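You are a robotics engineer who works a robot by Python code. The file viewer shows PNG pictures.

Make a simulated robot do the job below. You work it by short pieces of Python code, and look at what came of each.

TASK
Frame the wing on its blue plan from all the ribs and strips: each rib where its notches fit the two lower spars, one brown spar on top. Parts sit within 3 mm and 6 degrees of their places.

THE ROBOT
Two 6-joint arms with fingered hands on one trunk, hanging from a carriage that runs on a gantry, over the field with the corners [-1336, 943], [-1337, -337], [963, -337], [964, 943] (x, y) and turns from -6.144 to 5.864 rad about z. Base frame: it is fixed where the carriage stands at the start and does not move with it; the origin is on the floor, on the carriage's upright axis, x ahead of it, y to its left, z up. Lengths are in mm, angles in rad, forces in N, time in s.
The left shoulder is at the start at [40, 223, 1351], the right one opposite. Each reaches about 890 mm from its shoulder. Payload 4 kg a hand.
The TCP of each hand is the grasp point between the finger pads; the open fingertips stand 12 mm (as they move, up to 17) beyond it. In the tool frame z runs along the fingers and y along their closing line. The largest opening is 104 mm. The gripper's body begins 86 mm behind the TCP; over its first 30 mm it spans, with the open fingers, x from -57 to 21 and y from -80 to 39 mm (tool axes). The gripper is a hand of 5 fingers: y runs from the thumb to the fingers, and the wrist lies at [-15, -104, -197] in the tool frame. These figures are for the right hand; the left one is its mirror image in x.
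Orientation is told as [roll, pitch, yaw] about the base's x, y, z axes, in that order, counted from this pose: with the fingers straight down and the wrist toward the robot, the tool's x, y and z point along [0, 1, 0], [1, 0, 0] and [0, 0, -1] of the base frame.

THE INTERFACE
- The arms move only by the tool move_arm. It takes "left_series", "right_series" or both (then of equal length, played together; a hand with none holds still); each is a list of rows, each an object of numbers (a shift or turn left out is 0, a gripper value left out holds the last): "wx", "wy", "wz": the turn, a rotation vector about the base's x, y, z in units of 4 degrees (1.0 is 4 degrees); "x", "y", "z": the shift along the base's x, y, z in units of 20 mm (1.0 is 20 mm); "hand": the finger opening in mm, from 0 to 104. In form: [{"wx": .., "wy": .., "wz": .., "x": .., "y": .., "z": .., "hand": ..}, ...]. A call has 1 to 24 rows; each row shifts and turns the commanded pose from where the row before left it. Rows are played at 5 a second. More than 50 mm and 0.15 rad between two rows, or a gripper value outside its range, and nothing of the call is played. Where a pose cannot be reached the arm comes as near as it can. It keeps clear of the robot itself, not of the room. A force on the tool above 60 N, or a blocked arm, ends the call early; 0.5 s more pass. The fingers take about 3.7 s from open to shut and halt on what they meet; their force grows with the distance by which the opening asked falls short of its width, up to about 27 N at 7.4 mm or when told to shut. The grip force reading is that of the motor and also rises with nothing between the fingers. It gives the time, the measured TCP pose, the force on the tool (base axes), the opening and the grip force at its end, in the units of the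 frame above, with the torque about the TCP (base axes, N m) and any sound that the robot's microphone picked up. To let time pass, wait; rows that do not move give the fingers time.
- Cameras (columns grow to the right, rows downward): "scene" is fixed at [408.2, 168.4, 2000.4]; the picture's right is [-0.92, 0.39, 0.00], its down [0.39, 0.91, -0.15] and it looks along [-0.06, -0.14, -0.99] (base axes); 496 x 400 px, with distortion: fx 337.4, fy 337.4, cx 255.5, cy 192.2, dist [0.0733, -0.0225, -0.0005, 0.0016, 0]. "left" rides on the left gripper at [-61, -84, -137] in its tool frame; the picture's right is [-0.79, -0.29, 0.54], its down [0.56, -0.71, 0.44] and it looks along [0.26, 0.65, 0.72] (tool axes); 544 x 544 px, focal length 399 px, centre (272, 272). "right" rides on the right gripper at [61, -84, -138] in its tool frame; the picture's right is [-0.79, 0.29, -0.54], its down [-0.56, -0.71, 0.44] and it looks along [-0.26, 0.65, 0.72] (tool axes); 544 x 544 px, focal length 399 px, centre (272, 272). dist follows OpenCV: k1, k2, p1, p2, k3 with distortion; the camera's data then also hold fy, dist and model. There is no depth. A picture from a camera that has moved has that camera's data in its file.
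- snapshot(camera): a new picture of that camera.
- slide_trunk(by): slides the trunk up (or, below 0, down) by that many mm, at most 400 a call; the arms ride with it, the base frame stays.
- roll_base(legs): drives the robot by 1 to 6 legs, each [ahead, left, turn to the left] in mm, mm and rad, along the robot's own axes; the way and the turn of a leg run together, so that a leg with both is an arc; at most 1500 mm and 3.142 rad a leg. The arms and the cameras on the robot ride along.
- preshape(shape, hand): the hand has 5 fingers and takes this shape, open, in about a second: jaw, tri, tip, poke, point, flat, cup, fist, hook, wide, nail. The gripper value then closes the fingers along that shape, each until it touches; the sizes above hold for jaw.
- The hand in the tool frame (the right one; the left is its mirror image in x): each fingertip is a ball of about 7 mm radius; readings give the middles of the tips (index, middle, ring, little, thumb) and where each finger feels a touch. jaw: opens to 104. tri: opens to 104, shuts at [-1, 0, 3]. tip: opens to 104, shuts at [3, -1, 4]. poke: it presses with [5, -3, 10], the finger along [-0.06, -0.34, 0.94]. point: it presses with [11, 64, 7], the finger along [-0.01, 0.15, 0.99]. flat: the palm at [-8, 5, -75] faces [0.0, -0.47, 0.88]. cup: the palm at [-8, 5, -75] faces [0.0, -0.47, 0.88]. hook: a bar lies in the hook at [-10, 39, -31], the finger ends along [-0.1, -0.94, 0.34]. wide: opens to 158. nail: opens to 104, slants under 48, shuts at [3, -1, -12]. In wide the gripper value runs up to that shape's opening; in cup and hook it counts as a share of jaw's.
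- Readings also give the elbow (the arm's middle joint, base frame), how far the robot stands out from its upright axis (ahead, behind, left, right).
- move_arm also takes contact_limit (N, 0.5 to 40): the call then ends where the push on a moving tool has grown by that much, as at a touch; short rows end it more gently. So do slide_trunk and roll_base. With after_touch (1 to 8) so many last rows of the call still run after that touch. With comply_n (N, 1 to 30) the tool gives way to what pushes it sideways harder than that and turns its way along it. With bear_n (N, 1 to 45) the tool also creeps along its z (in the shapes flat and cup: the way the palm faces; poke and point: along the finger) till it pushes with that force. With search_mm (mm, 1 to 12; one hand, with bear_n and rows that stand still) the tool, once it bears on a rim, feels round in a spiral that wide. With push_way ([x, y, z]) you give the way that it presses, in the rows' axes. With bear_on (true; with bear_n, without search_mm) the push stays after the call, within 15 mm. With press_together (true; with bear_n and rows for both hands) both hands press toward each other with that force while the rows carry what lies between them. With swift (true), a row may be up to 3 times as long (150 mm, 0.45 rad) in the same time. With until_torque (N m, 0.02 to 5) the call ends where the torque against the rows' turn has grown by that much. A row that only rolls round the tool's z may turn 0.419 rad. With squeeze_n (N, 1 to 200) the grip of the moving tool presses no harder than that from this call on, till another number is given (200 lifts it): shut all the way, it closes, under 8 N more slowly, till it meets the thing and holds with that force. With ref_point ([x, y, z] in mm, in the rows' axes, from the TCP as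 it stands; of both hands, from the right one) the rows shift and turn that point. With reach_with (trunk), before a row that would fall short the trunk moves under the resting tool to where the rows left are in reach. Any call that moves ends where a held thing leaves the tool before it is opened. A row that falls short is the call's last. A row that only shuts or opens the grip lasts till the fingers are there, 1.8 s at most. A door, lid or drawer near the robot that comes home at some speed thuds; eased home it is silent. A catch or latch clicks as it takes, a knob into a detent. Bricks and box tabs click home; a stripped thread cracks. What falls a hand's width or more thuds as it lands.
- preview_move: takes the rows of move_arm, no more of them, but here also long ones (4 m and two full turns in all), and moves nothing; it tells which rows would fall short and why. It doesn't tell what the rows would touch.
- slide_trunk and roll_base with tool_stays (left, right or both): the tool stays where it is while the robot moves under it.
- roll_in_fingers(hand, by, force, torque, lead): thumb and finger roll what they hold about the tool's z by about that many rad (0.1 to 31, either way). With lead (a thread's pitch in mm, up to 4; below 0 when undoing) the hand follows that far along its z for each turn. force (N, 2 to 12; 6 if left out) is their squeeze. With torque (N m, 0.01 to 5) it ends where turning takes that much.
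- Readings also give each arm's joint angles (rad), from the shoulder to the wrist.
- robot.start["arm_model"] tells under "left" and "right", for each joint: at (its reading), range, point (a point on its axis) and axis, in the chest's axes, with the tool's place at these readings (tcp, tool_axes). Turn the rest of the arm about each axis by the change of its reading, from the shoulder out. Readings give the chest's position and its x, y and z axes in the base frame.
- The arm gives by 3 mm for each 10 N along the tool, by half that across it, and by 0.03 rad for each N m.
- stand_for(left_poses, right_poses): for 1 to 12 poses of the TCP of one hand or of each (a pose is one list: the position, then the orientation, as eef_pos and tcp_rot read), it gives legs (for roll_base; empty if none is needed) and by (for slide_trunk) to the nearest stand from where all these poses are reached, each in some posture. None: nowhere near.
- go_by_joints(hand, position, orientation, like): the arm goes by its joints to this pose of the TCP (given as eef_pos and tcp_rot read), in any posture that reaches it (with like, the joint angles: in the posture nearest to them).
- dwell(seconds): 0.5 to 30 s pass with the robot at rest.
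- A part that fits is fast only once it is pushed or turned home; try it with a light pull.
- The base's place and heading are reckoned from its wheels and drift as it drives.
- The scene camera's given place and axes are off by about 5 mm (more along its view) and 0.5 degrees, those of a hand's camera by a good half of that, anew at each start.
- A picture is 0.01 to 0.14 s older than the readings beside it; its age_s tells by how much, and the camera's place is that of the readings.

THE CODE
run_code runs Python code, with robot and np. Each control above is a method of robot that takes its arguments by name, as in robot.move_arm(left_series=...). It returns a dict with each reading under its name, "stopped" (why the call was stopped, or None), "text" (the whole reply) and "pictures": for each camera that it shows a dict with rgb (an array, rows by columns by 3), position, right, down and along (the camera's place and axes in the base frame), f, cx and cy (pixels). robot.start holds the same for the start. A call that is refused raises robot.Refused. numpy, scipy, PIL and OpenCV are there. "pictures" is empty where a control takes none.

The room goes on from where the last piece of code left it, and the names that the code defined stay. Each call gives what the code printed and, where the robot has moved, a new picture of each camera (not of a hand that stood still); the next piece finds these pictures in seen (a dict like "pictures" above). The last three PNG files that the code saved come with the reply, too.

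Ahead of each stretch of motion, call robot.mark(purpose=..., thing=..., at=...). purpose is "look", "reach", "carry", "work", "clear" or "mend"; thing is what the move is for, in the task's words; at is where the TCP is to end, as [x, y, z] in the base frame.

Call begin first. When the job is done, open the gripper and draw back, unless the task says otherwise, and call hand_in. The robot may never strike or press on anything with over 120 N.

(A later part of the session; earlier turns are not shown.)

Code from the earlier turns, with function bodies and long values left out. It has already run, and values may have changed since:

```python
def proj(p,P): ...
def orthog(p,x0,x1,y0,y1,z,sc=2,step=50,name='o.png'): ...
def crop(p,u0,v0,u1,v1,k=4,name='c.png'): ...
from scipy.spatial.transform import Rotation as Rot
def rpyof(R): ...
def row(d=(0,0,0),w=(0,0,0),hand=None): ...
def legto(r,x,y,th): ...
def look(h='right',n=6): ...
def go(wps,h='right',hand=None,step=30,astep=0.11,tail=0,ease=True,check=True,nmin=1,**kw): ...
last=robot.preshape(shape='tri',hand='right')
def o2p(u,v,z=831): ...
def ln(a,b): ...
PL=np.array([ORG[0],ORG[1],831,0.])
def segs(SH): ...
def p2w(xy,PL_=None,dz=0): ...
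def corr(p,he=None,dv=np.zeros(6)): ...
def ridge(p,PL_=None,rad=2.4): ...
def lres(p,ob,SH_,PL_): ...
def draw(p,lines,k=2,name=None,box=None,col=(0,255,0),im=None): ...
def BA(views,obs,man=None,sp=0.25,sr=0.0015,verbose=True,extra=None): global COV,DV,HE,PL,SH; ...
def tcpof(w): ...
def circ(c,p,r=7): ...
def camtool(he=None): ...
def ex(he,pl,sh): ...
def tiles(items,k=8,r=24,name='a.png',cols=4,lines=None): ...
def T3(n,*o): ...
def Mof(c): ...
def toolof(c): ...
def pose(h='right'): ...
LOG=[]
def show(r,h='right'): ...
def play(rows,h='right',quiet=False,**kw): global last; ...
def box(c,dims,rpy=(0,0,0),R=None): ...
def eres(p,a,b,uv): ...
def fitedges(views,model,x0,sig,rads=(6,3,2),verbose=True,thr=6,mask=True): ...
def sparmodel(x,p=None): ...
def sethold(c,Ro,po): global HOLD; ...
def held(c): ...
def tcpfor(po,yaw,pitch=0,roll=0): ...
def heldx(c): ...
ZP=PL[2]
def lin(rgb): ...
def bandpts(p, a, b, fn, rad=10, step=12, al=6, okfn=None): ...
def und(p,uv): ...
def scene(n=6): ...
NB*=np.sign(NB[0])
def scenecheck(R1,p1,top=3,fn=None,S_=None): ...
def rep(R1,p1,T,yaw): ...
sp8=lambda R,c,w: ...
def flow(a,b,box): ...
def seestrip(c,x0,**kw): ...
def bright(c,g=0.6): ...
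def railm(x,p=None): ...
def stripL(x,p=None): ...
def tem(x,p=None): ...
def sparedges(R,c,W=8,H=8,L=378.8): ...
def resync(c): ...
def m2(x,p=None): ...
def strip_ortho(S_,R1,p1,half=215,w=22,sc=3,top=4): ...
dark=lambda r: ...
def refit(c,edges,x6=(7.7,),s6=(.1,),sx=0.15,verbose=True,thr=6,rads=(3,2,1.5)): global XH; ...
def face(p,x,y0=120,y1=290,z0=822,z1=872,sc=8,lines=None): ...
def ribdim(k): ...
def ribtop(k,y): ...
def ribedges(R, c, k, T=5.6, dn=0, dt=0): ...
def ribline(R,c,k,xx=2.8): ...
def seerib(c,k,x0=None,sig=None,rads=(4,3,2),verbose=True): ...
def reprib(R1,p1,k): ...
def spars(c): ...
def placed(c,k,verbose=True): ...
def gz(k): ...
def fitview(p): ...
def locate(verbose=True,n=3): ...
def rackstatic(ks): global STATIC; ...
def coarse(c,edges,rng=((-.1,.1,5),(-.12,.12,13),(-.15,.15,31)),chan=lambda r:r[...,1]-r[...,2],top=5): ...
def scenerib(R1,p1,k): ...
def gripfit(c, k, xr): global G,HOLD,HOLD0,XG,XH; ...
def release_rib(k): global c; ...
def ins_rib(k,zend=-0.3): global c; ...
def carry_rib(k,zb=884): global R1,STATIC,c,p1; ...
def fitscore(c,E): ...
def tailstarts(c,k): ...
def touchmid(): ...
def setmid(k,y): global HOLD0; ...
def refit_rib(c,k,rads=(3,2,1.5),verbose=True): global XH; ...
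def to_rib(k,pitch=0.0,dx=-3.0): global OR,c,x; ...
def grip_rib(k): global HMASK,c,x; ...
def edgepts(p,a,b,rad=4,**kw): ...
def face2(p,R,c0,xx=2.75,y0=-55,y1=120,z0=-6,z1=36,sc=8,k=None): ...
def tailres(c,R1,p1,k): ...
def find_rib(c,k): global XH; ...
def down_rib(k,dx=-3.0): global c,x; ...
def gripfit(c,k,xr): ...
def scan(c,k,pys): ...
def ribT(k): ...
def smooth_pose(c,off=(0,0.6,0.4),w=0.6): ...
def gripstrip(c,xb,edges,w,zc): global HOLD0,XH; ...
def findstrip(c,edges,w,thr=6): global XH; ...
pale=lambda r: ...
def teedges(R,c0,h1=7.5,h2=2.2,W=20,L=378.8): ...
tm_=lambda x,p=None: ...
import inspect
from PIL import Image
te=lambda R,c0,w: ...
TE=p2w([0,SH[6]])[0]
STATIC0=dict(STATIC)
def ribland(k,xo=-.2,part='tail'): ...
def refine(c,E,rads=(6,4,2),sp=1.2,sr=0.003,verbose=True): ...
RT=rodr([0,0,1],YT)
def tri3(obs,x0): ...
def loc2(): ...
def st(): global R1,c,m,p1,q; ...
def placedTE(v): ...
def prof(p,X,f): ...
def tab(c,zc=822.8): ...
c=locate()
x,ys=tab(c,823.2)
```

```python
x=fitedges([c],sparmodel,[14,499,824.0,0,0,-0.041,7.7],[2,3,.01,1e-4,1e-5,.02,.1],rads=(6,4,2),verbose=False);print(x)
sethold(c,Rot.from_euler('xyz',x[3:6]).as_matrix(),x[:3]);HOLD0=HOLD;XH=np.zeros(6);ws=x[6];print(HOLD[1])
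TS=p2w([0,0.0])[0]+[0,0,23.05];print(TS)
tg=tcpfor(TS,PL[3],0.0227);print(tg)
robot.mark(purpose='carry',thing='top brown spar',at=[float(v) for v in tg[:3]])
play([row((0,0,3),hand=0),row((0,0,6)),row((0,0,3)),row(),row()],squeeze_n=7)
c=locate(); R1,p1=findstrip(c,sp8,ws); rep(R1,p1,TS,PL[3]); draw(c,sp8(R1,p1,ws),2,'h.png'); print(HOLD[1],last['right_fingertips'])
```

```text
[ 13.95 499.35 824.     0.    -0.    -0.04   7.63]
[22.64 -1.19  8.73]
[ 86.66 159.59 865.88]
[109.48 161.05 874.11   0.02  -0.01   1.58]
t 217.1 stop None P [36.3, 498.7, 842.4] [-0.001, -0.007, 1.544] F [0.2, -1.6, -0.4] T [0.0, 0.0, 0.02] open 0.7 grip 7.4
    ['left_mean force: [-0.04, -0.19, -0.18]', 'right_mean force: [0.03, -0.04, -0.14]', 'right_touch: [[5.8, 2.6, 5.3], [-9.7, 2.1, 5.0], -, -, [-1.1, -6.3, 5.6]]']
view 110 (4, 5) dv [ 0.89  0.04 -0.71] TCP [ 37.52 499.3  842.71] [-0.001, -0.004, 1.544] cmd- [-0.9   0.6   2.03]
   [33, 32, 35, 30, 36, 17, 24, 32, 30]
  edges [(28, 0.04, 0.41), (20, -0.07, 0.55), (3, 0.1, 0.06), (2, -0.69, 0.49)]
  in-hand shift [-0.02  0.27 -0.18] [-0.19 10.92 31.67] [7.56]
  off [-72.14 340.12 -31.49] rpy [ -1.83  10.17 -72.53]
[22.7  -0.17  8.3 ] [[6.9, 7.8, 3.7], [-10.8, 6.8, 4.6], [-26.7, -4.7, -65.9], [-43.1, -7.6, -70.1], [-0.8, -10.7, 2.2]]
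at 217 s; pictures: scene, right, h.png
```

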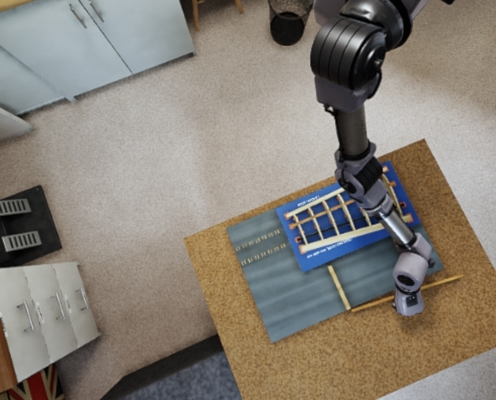

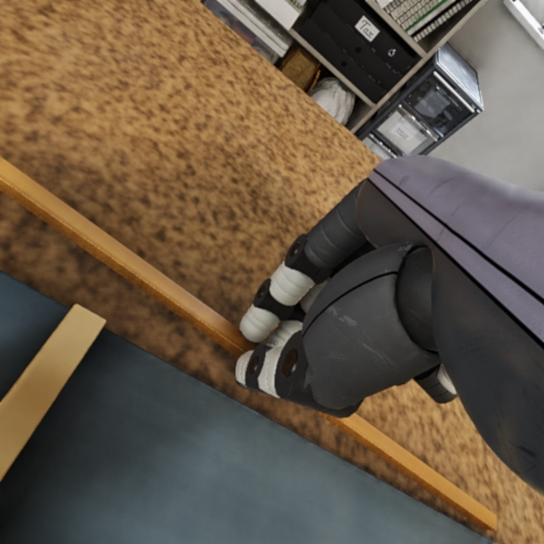

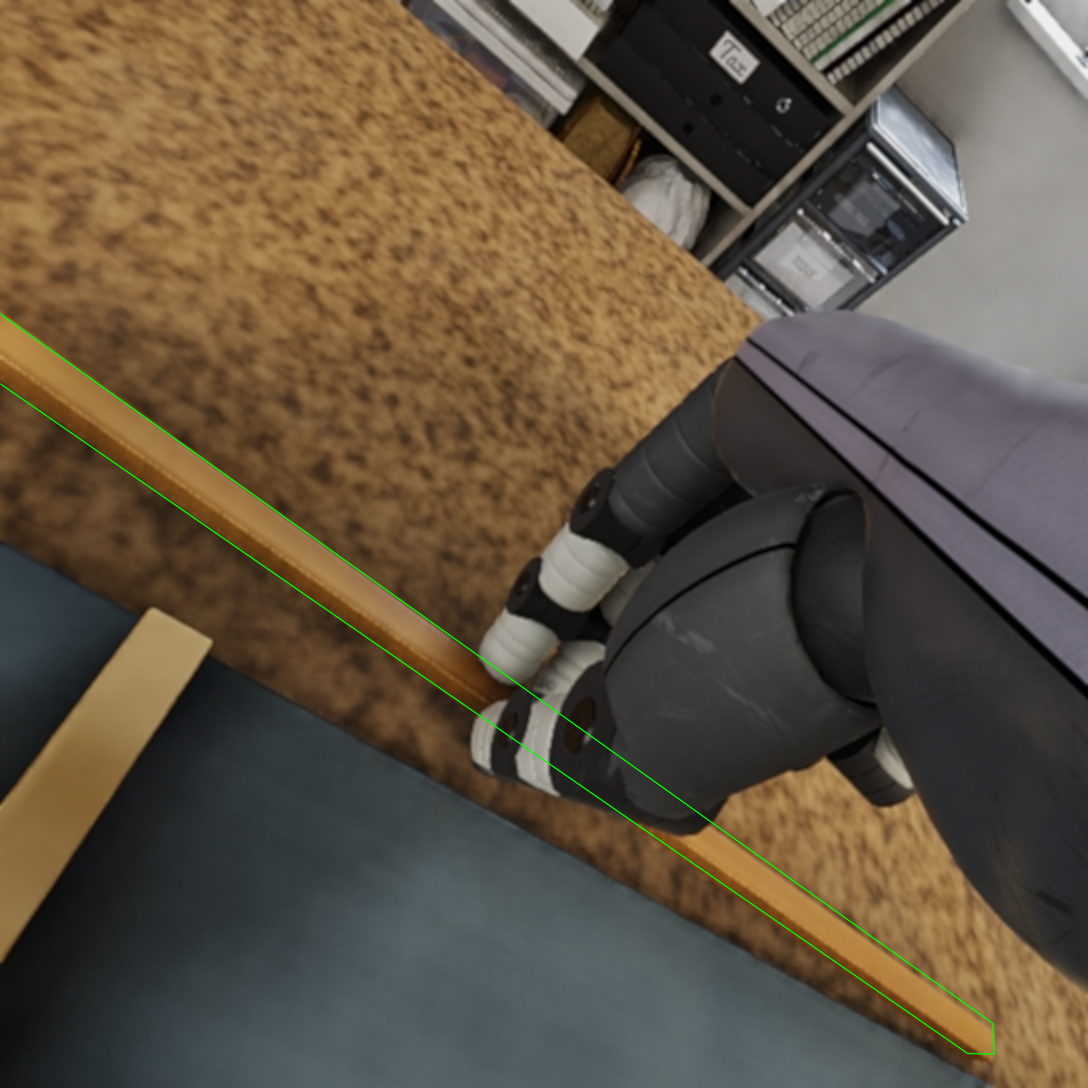

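```python
STATIC={}
w2=tcpfor(TS+[0,0.5,19],PL[3],0.0227); w1=tcpfor(TS+[-4,28,32],PL[3],0.0227); print(w2)
P0=c['P']; r0=list(rpyof(c['R']))
smooth_pose(c,off=(0.5,0.2,0.2),w=0.7)
go([[P0[0],P0[1]-3,865]+r0,[P0[0]+6,P0[1]-30,888]+r0,w1,w2],step=24,tail=2)
c=locate(); R1,p1=findstrip(c,sp8,ws); rep(R1,p1,TS,PL[3]); im=draw(c,sp8(R1,p1,ws),2,'h.png'); print(HOLD[1],last['right_fingertips'])
```

```text
[109.43 161.25 892.92   0.01  -0.01   1.62]
t 221.3 stop None P [110.2, 163.0, 892.5] [0.018, -0.013, 1.62] F [0.4, -0.6, -0.5] T [-0.02, 0.01, 0.0] open 0.1 grip 3.2
    ['left_mean force: [-0.02, 0.1, 0.12]', 'right_mean force: [-0.05, -0.09, -0.07]']
view 111 (0, 0) dv [-0.3 -0.3 -0.6] TCP [110.48 162.08 893.12] [0.016, -0.013, 1.618] cmd- [-0.97 -0.52  0.54]
   [19, 19, 7, 7, 6, 18, 22, 6, 8]
  edges [(11, 0.16, 0.66), (7, -0.06, 0.42), (3, 0.08, 0.14)]
  in-hand shift [-0.    0.1  -0.06] [ -0.06 -46.41  38.58] [7.59]
  off [ 1.29  1.37 17.83] rpy [  7.17 -29.76  -6.16]
[22.4  -0.19  9.77] [[5.7, 5.7, 3.6], [-10.7, 3.0, 2.3], [-27.4, -6.0, -60.8], [-41.9, -8.5, -67.3], [-1.2, -6.8, 3.5]]
at 221 s; pictures: scene, right, h.png
```

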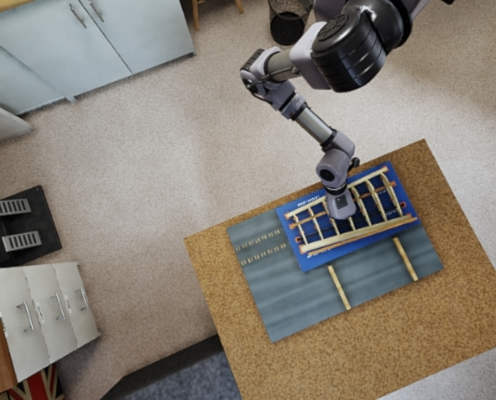

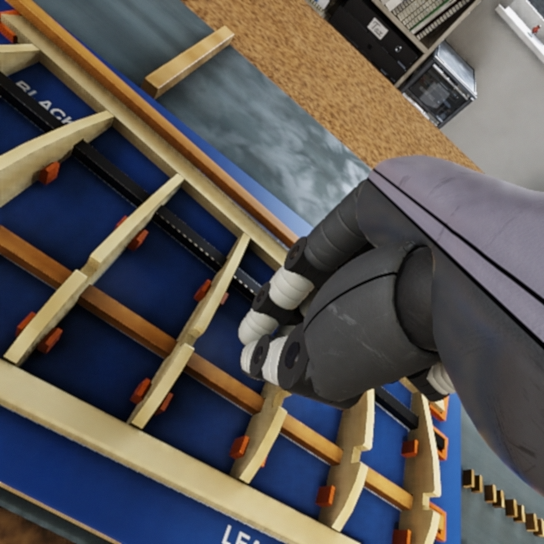

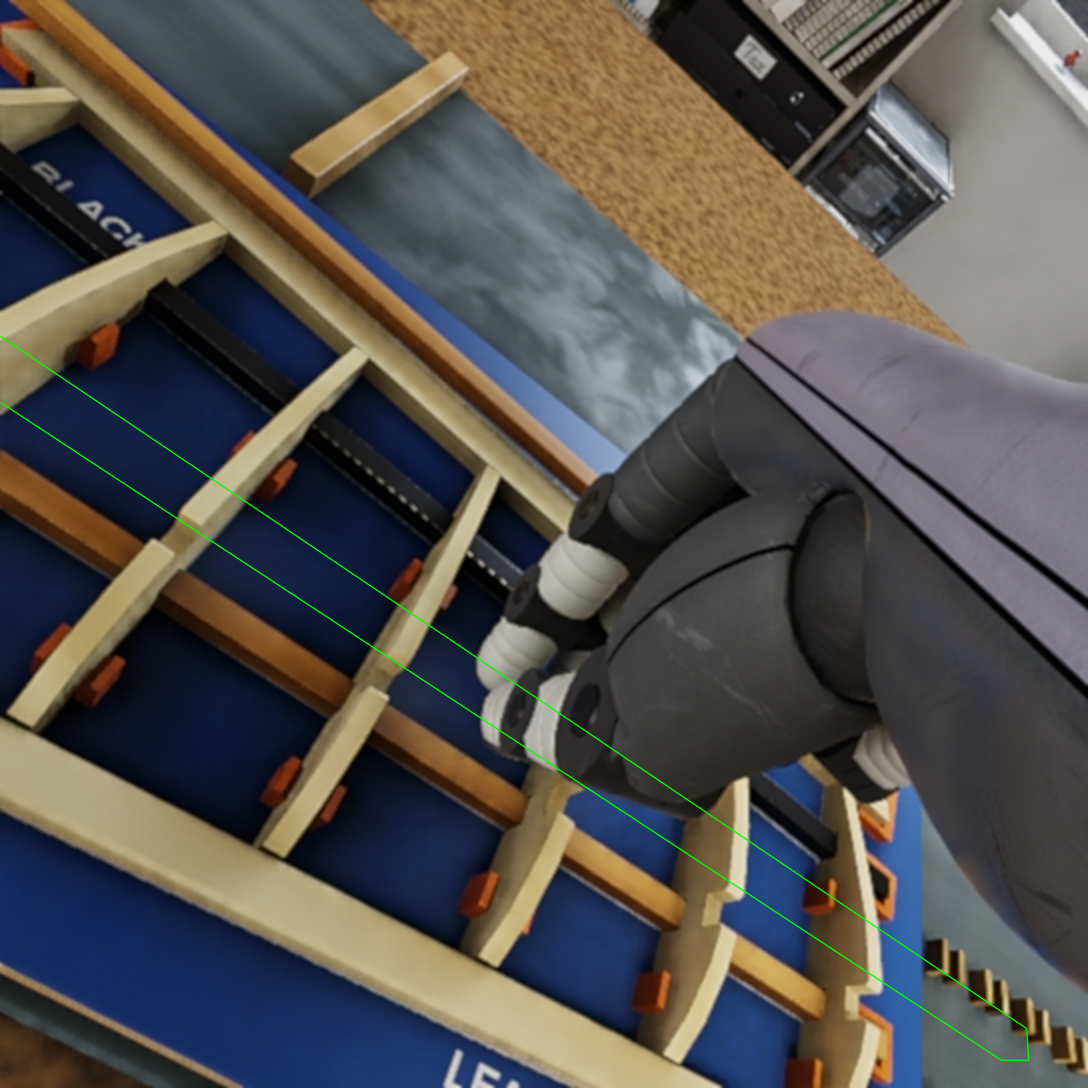

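```python
print(last['text'])
Sc=scene(10); orthog(Sc,-140,310,200,330,ZP+10,3,25,'o.png')
crop(c,0,0,320,290,4,'a.png'); crop(c,370,360,480,460,8,'b.png')
```

```text
clock: 221.3
left_eef_pos: [-668.2, -54.8, 1081.6]
left_tcp_rot: [-0.003, 0.001, 2.057]
left_contact_force: [-0.1, 0.7, -0.4]
left_mean force: [-0.02, 0.1, 0.12]
left_torque: [-0.05, 0.02, -0.01]
left_opening: 103.9
left_finger_force: 0.1
left_shape: jaw
left_fingertips: [[-11.0, 58.1, 3.1], [10.1, 58.7, 3.6], [31.5, 59.0, -0.3], [54.1, 54.6, -18.5], [0.8, -59.3, 2.3]]
left_joint angles: [-0.569, 1.655, 0.0, 1.698, -1.817, 0.367, -2.789]
left_elbow: [-575.9, -399.8, 1457.4]
right_eef_pos: [110.2, 163.0, 892.5]
right_tcp_rot: [0.018, -0.013, 1.62]
right_contact_force: [0.4, -0.6, -0.5]
right_mean force: [-0.05, -0.09, -0.07]
right_torque: [-0.02, 0.01, 0.0]
right_opening: 0.1
right_finger_force: 3.2
right_shape: tri
right_fingertips: [[5.7, 5.7, 3.6], [-10.7, 3.0, 2.3], [-27.4, -6.0, -60.8], [-41.9, -8.5, -67.3], [-1.2, -6.8, 3.5]]
right_joint angles: [-0.663, -0.017, 0.0, 2.025, -0.368, -0.777, 0.618]
right_elbow: [219.6, -241.4, 1159.8]
right joints allow a turn about the tool's z of: [0.524, -2.618]
trunk travel left (down, up): [-784.0, 16.0]
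robot x, y, heading: [-40.1, -206.7, 2.061]
stands out: [505.0, 211.0, 634.0, 374.0]
chest position: [-39.9, -207.3, 1451.1]
chest axes: [[-0.4702, 0.8825, 0.0], [-0.8825, -0.4702, 0.0], [0.0, 0.0, 1.0]]
at 221 s; pictures: o.png, a.png, b.png
```

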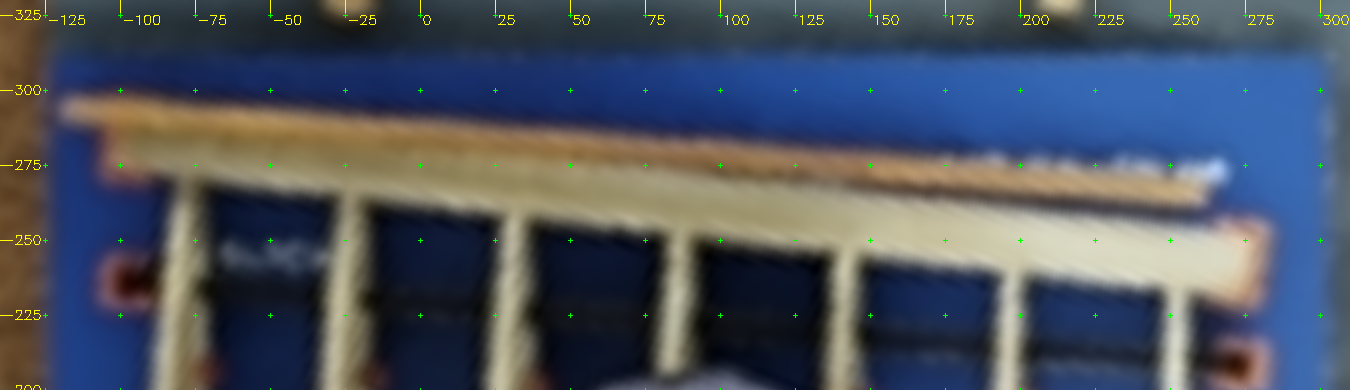

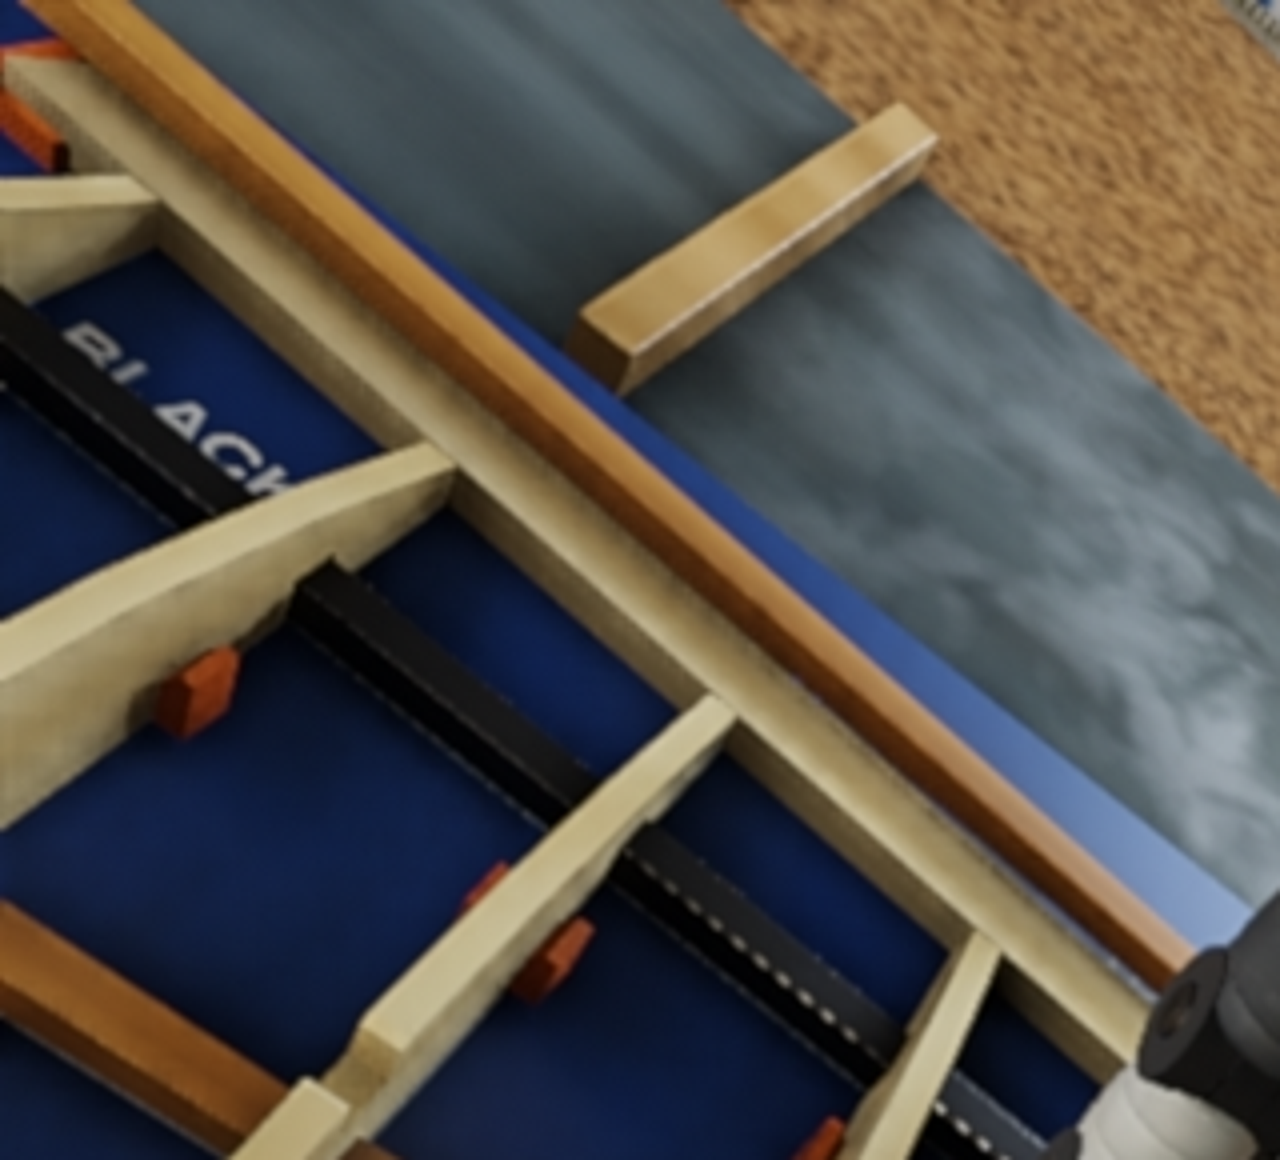

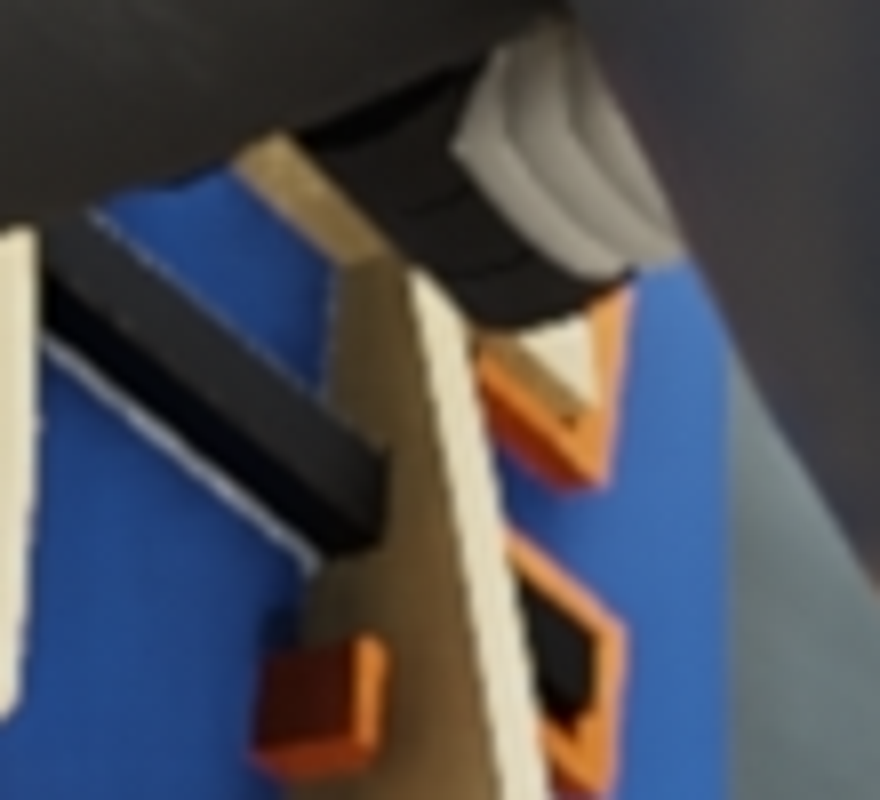

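```python
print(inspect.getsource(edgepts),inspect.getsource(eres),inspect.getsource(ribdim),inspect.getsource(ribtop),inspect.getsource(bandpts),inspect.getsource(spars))
good=[j for j,v in enumerate(LOG) if 'inl' in v and v['inl'][0]>60]
print([(j,LOG[j]['inl'][0]) for j in good])
def board(x,p=None):
    return [np.array([[-113,x[0]+x[1]*-200,ZP],[291,x[0]+x[1]*204,ZP]]),np.array([[x[2]+x[3]*-110,50,ZP],[x[2]+x[3]*150,310,ZP]]),np.array([[-113,x[4]-200*x[5],ZP],[291,x[4]+204*x[5],ZP]])]
ims=[draw(LOG[j],board([50,0,291.8,0,312.6,0])+STATIC0['rail'],1) for j in (88,91,111,83)]
Image.fromarray(np.vstack([np.hstack(ims[:2]),np.hstack(ims[2:])])).save('a.png')
```

```text
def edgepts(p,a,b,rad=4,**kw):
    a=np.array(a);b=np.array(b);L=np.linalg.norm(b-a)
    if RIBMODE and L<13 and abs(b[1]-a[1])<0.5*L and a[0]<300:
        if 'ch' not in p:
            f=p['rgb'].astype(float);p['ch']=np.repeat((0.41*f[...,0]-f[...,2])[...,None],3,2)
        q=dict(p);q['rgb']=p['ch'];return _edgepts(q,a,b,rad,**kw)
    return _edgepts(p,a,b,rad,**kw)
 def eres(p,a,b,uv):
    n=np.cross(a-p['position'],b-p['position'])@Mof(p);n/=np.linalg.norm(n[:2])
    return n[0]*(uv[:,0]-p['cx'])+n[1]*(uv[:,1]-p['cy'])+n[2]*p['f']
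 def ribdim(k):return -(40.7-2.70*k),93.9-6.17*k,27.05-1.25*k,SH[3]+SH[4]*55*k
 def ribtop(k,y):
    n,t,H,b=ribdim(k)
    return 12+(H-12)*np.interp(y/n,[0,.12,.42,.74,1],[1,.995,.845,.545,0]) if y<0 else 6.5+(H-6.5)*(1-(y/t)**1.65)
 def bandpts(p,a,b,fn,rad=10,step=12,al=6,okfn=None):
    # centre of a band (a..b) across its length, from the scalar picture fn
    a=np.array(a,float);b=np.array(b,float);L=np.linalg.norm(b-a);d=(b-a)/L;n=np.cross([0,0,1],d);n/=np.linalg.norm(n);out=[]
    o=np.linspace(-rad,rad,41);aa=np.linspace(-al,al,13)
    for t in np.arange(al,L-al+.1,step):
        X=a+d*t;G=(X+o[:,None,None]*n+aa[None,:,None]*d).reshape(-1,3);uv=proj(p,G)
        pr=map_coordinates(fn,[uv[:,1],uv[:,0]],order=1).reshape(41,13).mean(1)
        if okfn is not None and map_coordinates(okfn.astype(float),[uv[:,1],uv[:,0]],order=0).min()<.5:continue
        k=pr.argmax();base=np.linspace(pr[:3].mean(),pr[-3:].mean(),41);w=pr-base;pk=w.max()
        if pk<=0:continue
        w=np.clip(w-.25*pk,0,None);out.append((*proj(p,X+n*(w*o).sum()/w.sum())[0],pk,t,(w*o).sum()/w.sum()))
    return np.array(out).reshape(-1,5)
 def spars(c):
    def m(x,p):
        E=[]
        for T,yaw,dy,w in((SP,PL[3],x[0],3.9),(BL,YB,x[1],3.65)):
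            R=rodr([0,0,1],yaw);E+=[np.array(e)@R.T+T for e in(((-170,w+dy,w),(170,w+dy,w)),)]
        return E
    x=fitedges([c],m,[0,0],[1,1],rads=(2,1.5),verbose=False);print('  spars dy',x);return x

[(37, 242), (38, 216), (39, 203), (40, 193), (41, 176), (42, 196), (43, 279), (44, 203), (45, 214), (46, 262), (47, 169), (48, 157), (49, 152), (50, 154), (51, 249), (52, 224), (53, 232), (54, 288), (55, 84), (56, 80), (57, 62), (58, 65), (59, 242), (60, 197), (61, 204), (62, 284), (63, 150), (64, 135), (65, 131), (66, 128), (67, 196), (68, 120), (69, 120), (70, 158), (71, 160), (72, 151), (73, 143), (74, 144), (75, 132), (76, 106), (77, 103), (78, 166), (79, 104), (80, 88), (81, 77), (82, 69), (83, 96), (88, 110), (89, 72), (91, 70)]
at 221 s; pictures: a.png
```

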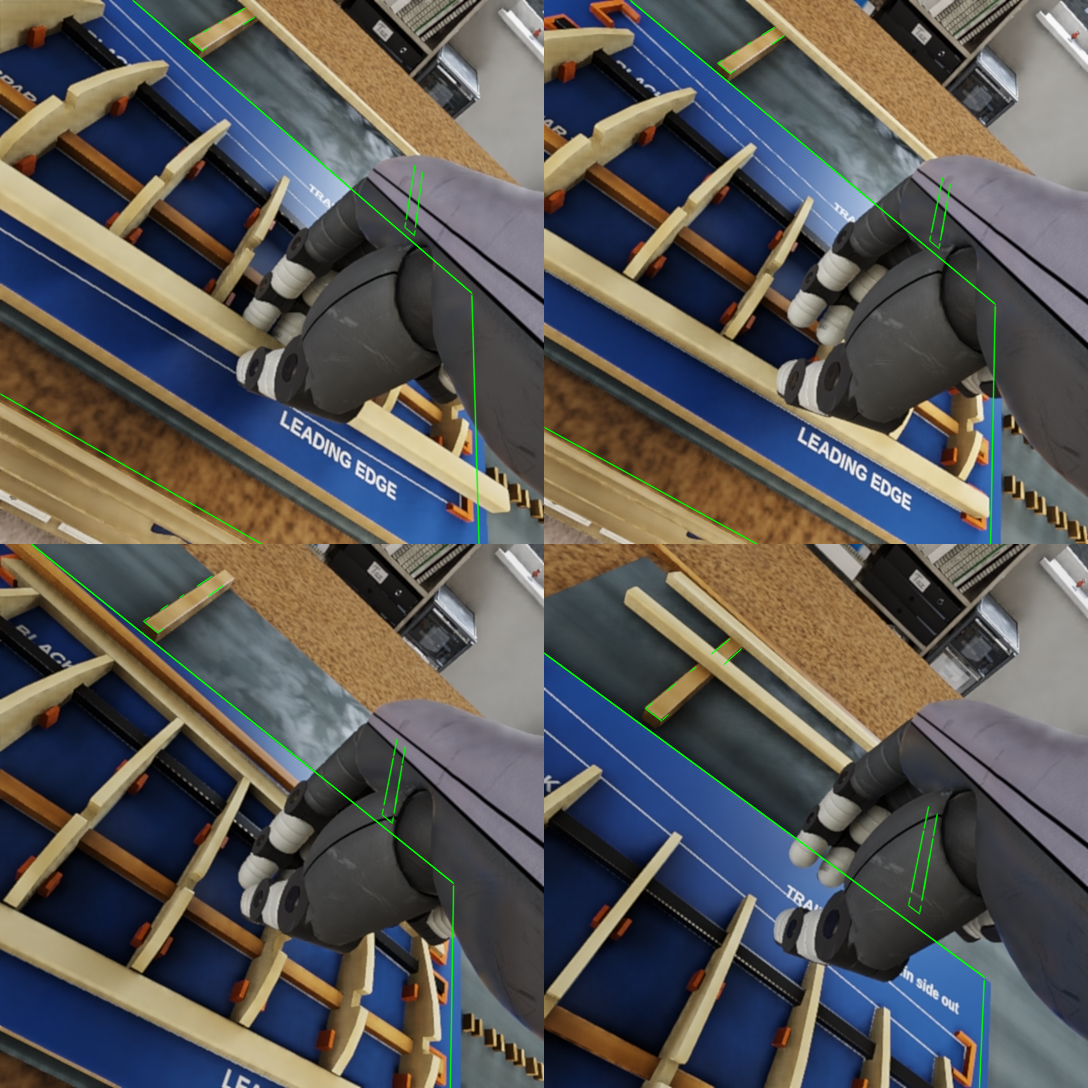

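```python
def back(p,u,v,z):
    d=Mof(p)@np.array([(u-p['cx'])/p['f'],(v-p['cy'])/p['f'],1]);return p['position']+d*(z-p['position'][2])/d[2]
print(back(LOG[88],100,352,ZP),back(LOG[88],330,500,ZP),back(LOG[88],485,440,ZP),back(LOG[83],446,480,ZP))
y0=back(LOG[88],100,352,ZP)[1]
def board(x,p=None):
    return [np.array([[-50,x[0]+x[1]*-137,ZP],[250,x[0]+x[1]*163,ZP]]),np.array([[x[2]+x[3]*-70,90,ZP],[x[2]+x[3]*150,310,ZP]]),np.array([[-113,x[4]-200*x[5],ZP],[291,x[4]+204*x[5],ZP]])]
for js in ([88],[89],[91],[83],[88,89,91,83]+[j for j in good if LOG[j]['inl'][0]>140]):
    xb_=fitedges([LOG[j] for j in js],board,[y0,-.0009,301,.0009,312.6,-.0009],[2,.0005,2,.0005,.5,.0005],rads=(6,3,2),verbose=False);print(js[:2],xb_[::2],xb_[1::2]*1e3)
BOARD=board(xb_)
STATIC={'rail':STATIC0['rail'][:7],'board':BOARD}
c=locate()
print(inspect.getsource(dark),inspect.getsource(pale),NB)
```

```text
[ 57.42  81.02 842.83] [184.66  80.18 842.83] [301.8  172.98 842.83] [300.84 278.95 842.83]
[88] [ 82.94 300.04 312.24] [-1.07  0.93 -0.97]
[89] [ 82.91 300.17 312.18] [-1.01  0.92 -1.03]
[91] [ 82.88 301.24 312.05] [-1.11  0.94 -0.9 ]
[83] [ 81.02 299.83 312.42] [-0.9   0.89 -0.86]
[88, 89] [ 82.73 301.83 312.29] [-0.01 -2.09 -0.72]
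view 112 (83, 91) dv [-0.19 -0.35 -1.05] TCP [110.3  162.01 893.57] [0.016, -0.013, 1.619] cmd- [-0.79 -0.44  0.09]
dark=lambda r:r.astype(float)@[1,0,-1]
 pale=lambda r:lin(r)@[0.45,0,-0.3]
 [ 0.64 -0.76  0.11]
at 221 s; pictures: none, as the robot has not moved
```

```python
BOARD=board([82.9,-.001,300.0,.0009,312.25,-.0009]);STATIC['board']=BOARD
c=locate()
x=fitedges([c],lambda x,p:sparmodel(x)[:2],[72,280,ZP+6.4,0,0.013,-0.074,7.7],[.01,2,.5,1e-4,.002,.01,.2],rads=(5,3,2));print(x[:3],x[3:6]*1e3,x[6])
XF=x.copy();RF=Rot.from_euler('xyz',x[3:6]).as_matrix()
draw(c,box(x[:3],[378.8,7.8,7.8],R=RF)+te(RT,TE,20)+BOARD,4,'a.png',box=(0,0,320,290))
Sc=scene(10); uv=proj(Sc,np.array([x[:3]+RF@[s,0,0] for s in (-185,-90,0,90,185)]))
tiles([(Sc,*u) for u in uv],k=14,r=12,name='b.png',cols=3,lines=box(x[:3],[378.8,7.8,7.8],R=RF))
print(placedTE(c)[1])
for k in range(-2,4): placed(c,k)
spars(c)
```

```text
view 113 (83, 92) dv [-0.74  0.13 -0.48] TCP [110.11 162.13 892.76] [0.018, -0.015, 1.618] cmd- [-0.6  -0.56  0.91]
  edges [(42, -0.04, 0.1), (44, -0.03, 0.42)]
[ 72.   280.22 849.26] [  0.    13.27 -75.42] 7.7643383648951865
  edges [(33, -0.22, 0.83), (39, -0.07, 0.47), (2, 0.07, 0.0), (3, -0.13, 0.46), (42, 0.11, 0.25)]
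[-0.01 -1.46  0.42] [ 3.47  2.16 -1.57]
[ 86.58 261.97 843.25]
  placed -2 [-0.08  0.11  0.45] [ 6.29 -2.48  2.05]
  placed -1 [-0.51 -0.25  0.35] [  4.77 -10.09   0.56]
  placed 0 [-0.37  0.11 -0.61] [  0.74 -10.35  -2.28]
  placed 1 [-0.18  0.33 -0.96] [ 1.96 -7.89 -2.9 ]
  placed 2 [-0.08  0.09 -0.75] [12.88  1.9  -6.73]
  placed 3 [-0.04 -0.11 -0.44] [ 3.18 -8.78 -3.15]
  spars dy [-0.49 -0.4 ]
at 221 s; pictures: a.png, b.png
```

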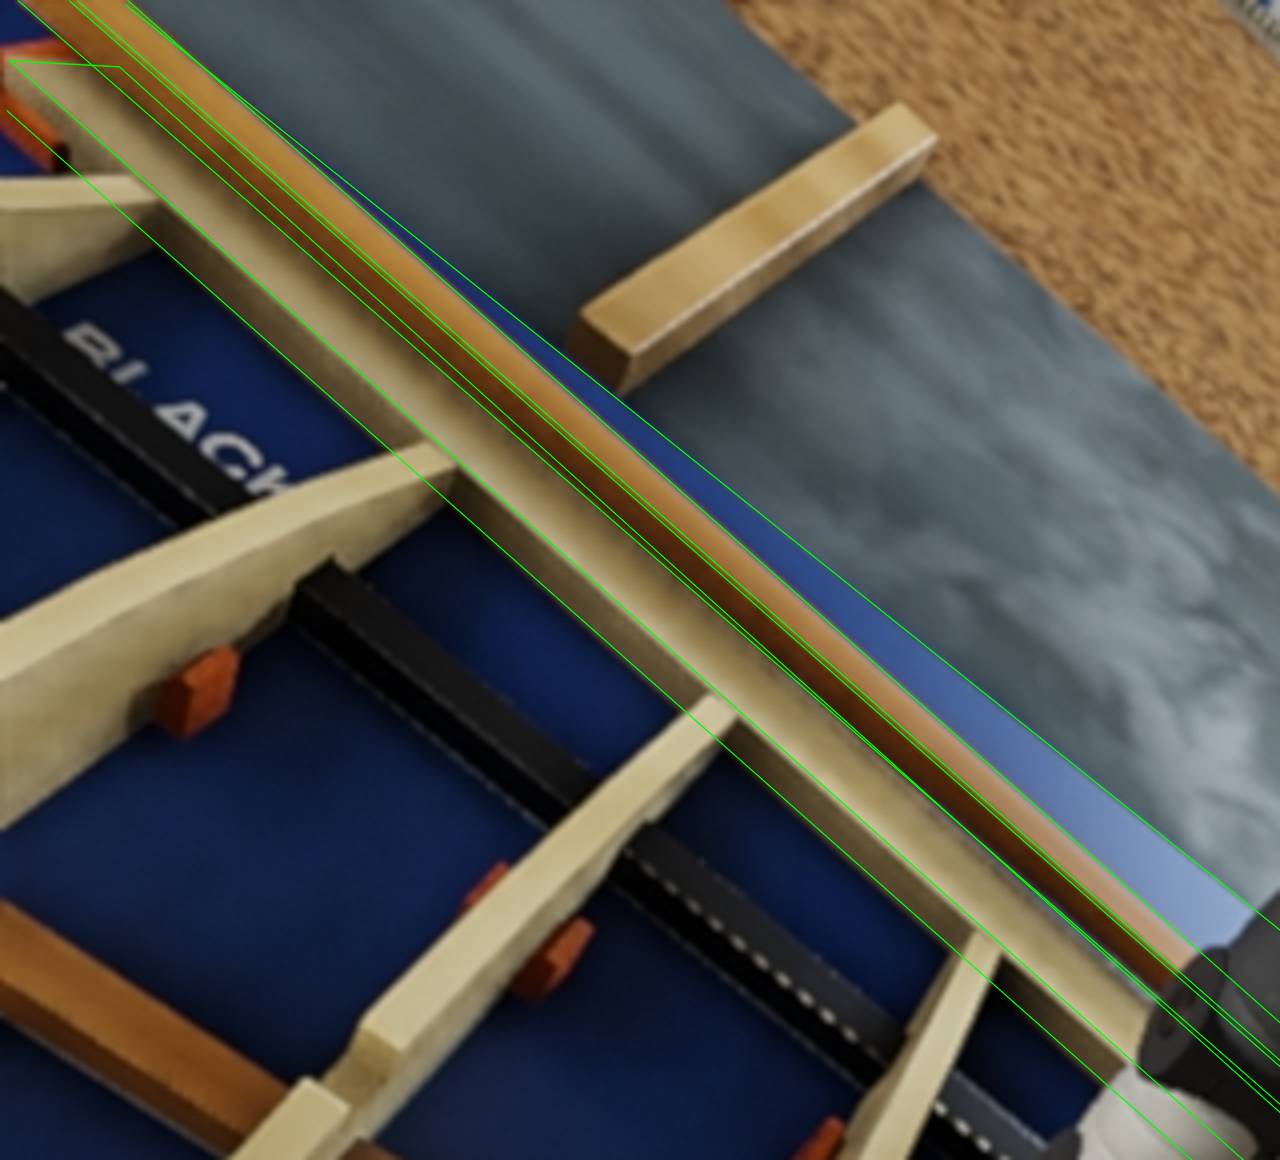

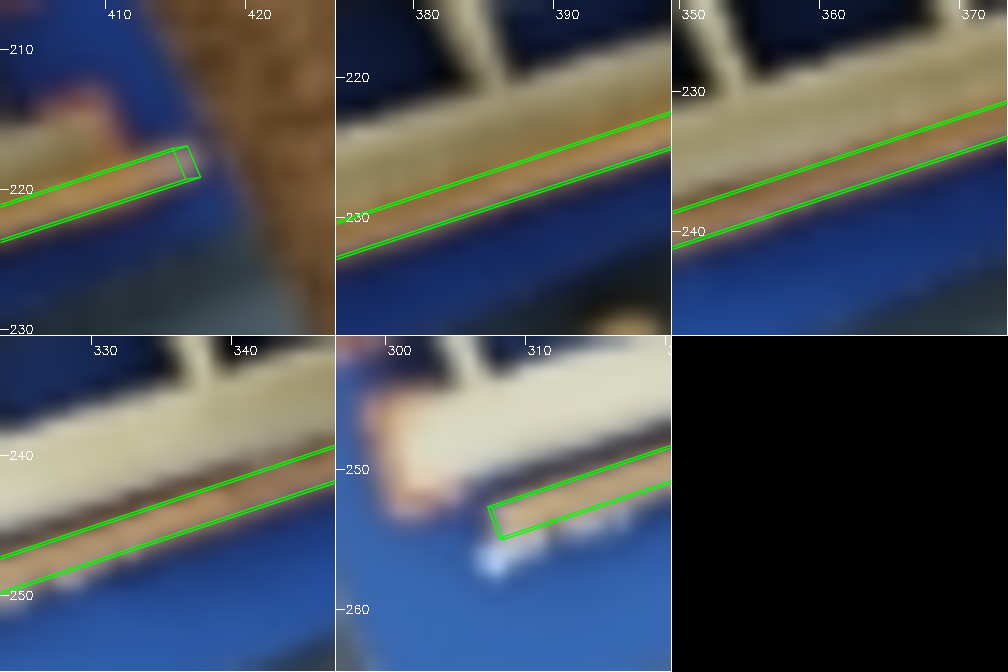

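```python
robot.mark(purpose='mend',thing='top brown spar',at=[94.0,296.5,855.0])
smooth_pose(c,off=(0.3,0.0,0.2),w=0.7)
rot=[0.01,0.0,1.56]
go([[96,262,884]+rot,[94,277.5,872]+rot,[94,278,863]+rot],hand=13.5,step=24,tail=2,squeeze_n=8)
c=locate()
x=fitedges([c],sparmodel,XF,[1,1,.3,1e-4,.001,.01,.1],rads=(4,2));print(x[:3],x[3:6]*1e3,x[6])
draw(c,sparmodel(x)+te(RT,TE,20)+BOARD,2,'h.png');print(last['right_fingertips'])
```

```text
t 223.2 stop None P [93.2, 277.0, 863.4] [0.008, 0.006, 1.555] F [0.3, -0.5, 0.5] T [0.0, -0.04, 0.02] open 14.2 grip 0.2
    ['left_mean force: [0.08, 0.17, -0.21]', 'right_mean force: [-0.24, 0.82, -0.16]']
view 114 (59, 65) dv [ 0.29 -0.27  0.08] TCP [ 93.51 277.28 861.6 ] [0.008, 0.007, 1.555] cmd- [0.52 0.55 1.81]
  edges [(40, 0.02, 0.29), (40, 0.01, 0.22), (3, -0.03, 0.04), (3, 0.03, 0.03)]
[ 71.83 280.23 849.22] [  0.    13.23 -72.84] 7.711693348244784
[[6.7, 13.9, 4.7], [-10.5, 13.9, 4.3], [-26.1, -6.8, -54.8], [-41.8, -10.5, -61.9], [-0.5, -15.3, 2.9]]
at 223 s; pictures: scene, right, h.png
```

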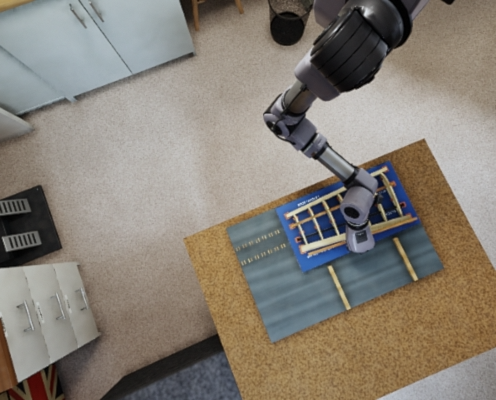

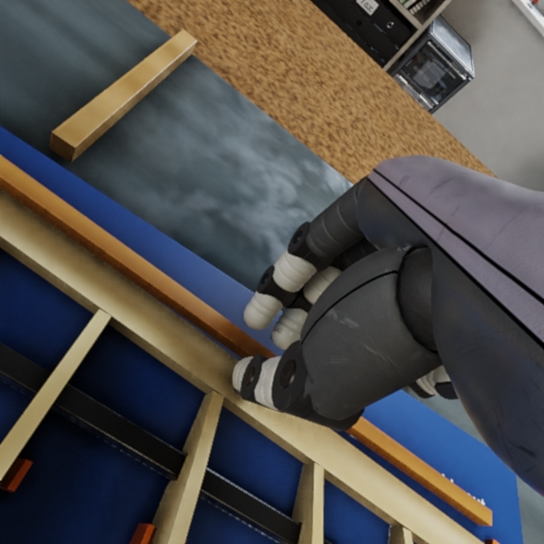

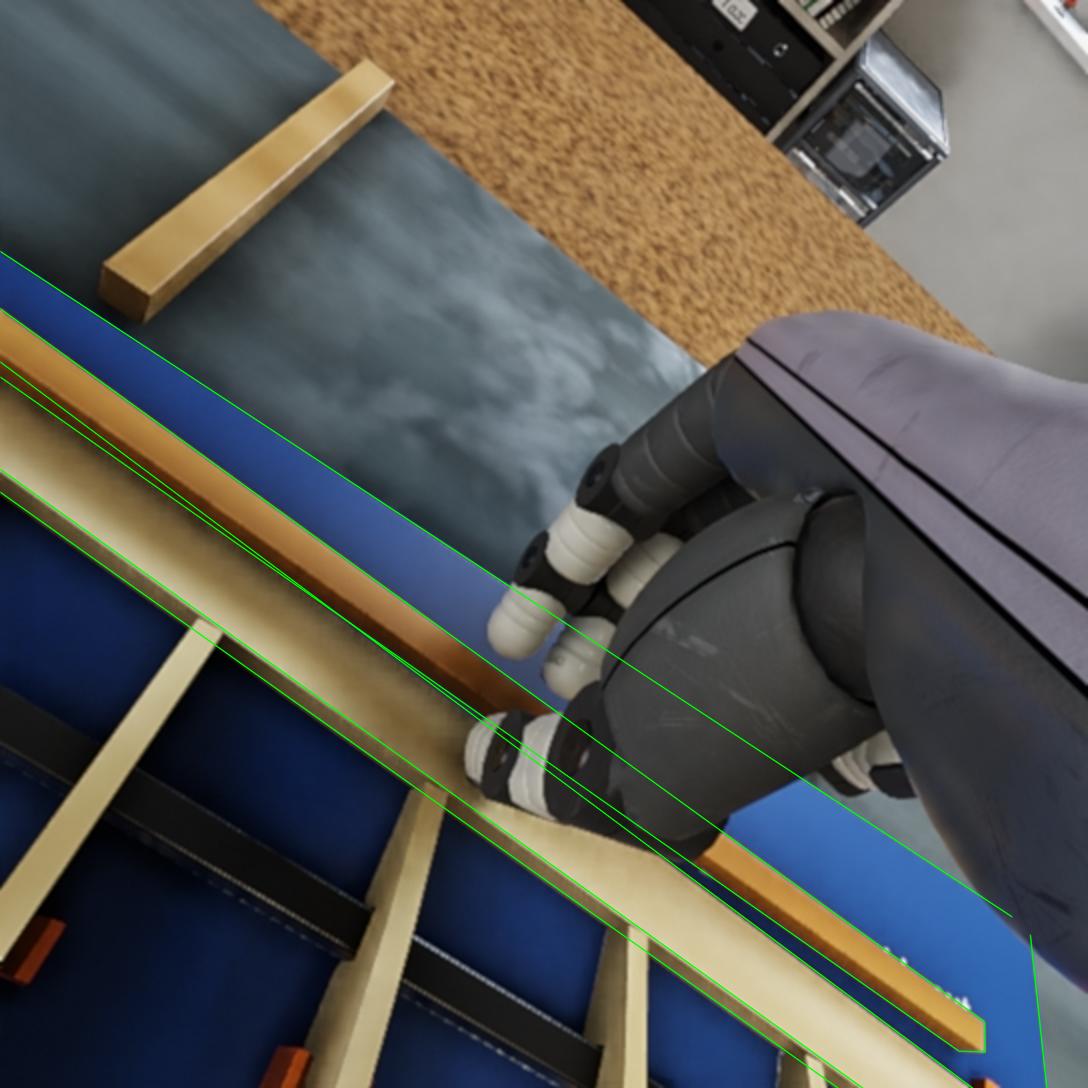

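```python
play([row((0,2,-1.8)),row((0,2.8,-1.2))]+[row((0.1,4.7,0),(0,0,0.009))]*4+[row(),row()],contact_limit=5)
c=locate()
def scanspar(c,x0,dys,dws):
    best=None
    for dy in dys:
        for dw in dws:
            x=fitedges([c],sparmodel,np.array(x0)+[0,dy,0,0,0,dw,0],[1.5,3,.2,1e-4,.001,.03,.1],rads=(6,3,2),verbose=False);s=fitscore(c,sparmodel(x))
            if best is None or s>best[0]:best=(s,x)
    x=best[1];print('spar',round(best[0]),x[:3],x[3:6]*1e3,x[6],'TCP-spar y %.2f'%(c['P'][1]-x[1]-x[5]*(c['P'][0]-x[0])));return x
x=scanspar(c,[72.5,295.5,849.25,0,.013,0.01,7.7],(-3,0,3),(-.1,-.06,-.03,0,.03))
draw(c,sparmodel(x)+te(RT,TE,20)+BOARD,2,'h.png');print(last['right_fingertips'])
Sc=scene(); orthog(Sc,-140,310,200,330,ZP+10,3,25,'o.png');
```

```text
t 225.0 stop None P [94.8, 301.6, 860.1] [0.007, 0.01, 1.591] F [-0.3, -0.3, 0.0] T [0.01, -0.02, 0.01] open 14.2 grip 0.0
    ['left_mean force: [0.16, 0.46, 0.03]', 'right_mean force: [0.04, -0.3, -0.31]']
view 115 (49, 61) dv [-0.19 -0.8  -0.25] TCP [ 94.43 301.19 860.06] [0.006, 0.008, 1.593] cmd- [0.   0.24 0.35]
spar 79 [ 72.99 301.02 849.25] [  0.    12.58 -31.27] 7.61856785437649 TCP-spar y 0.84
[[6.7, 13.9, 4.7], [-10.5, 13.9, 4.3], [-26.1, -6.8, -54.8], [-41.8, -10.5, -61.9], [-0.5, -15.3, 2.9]]
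at 225 s; pictures: scene, right, h.png, o.png
```

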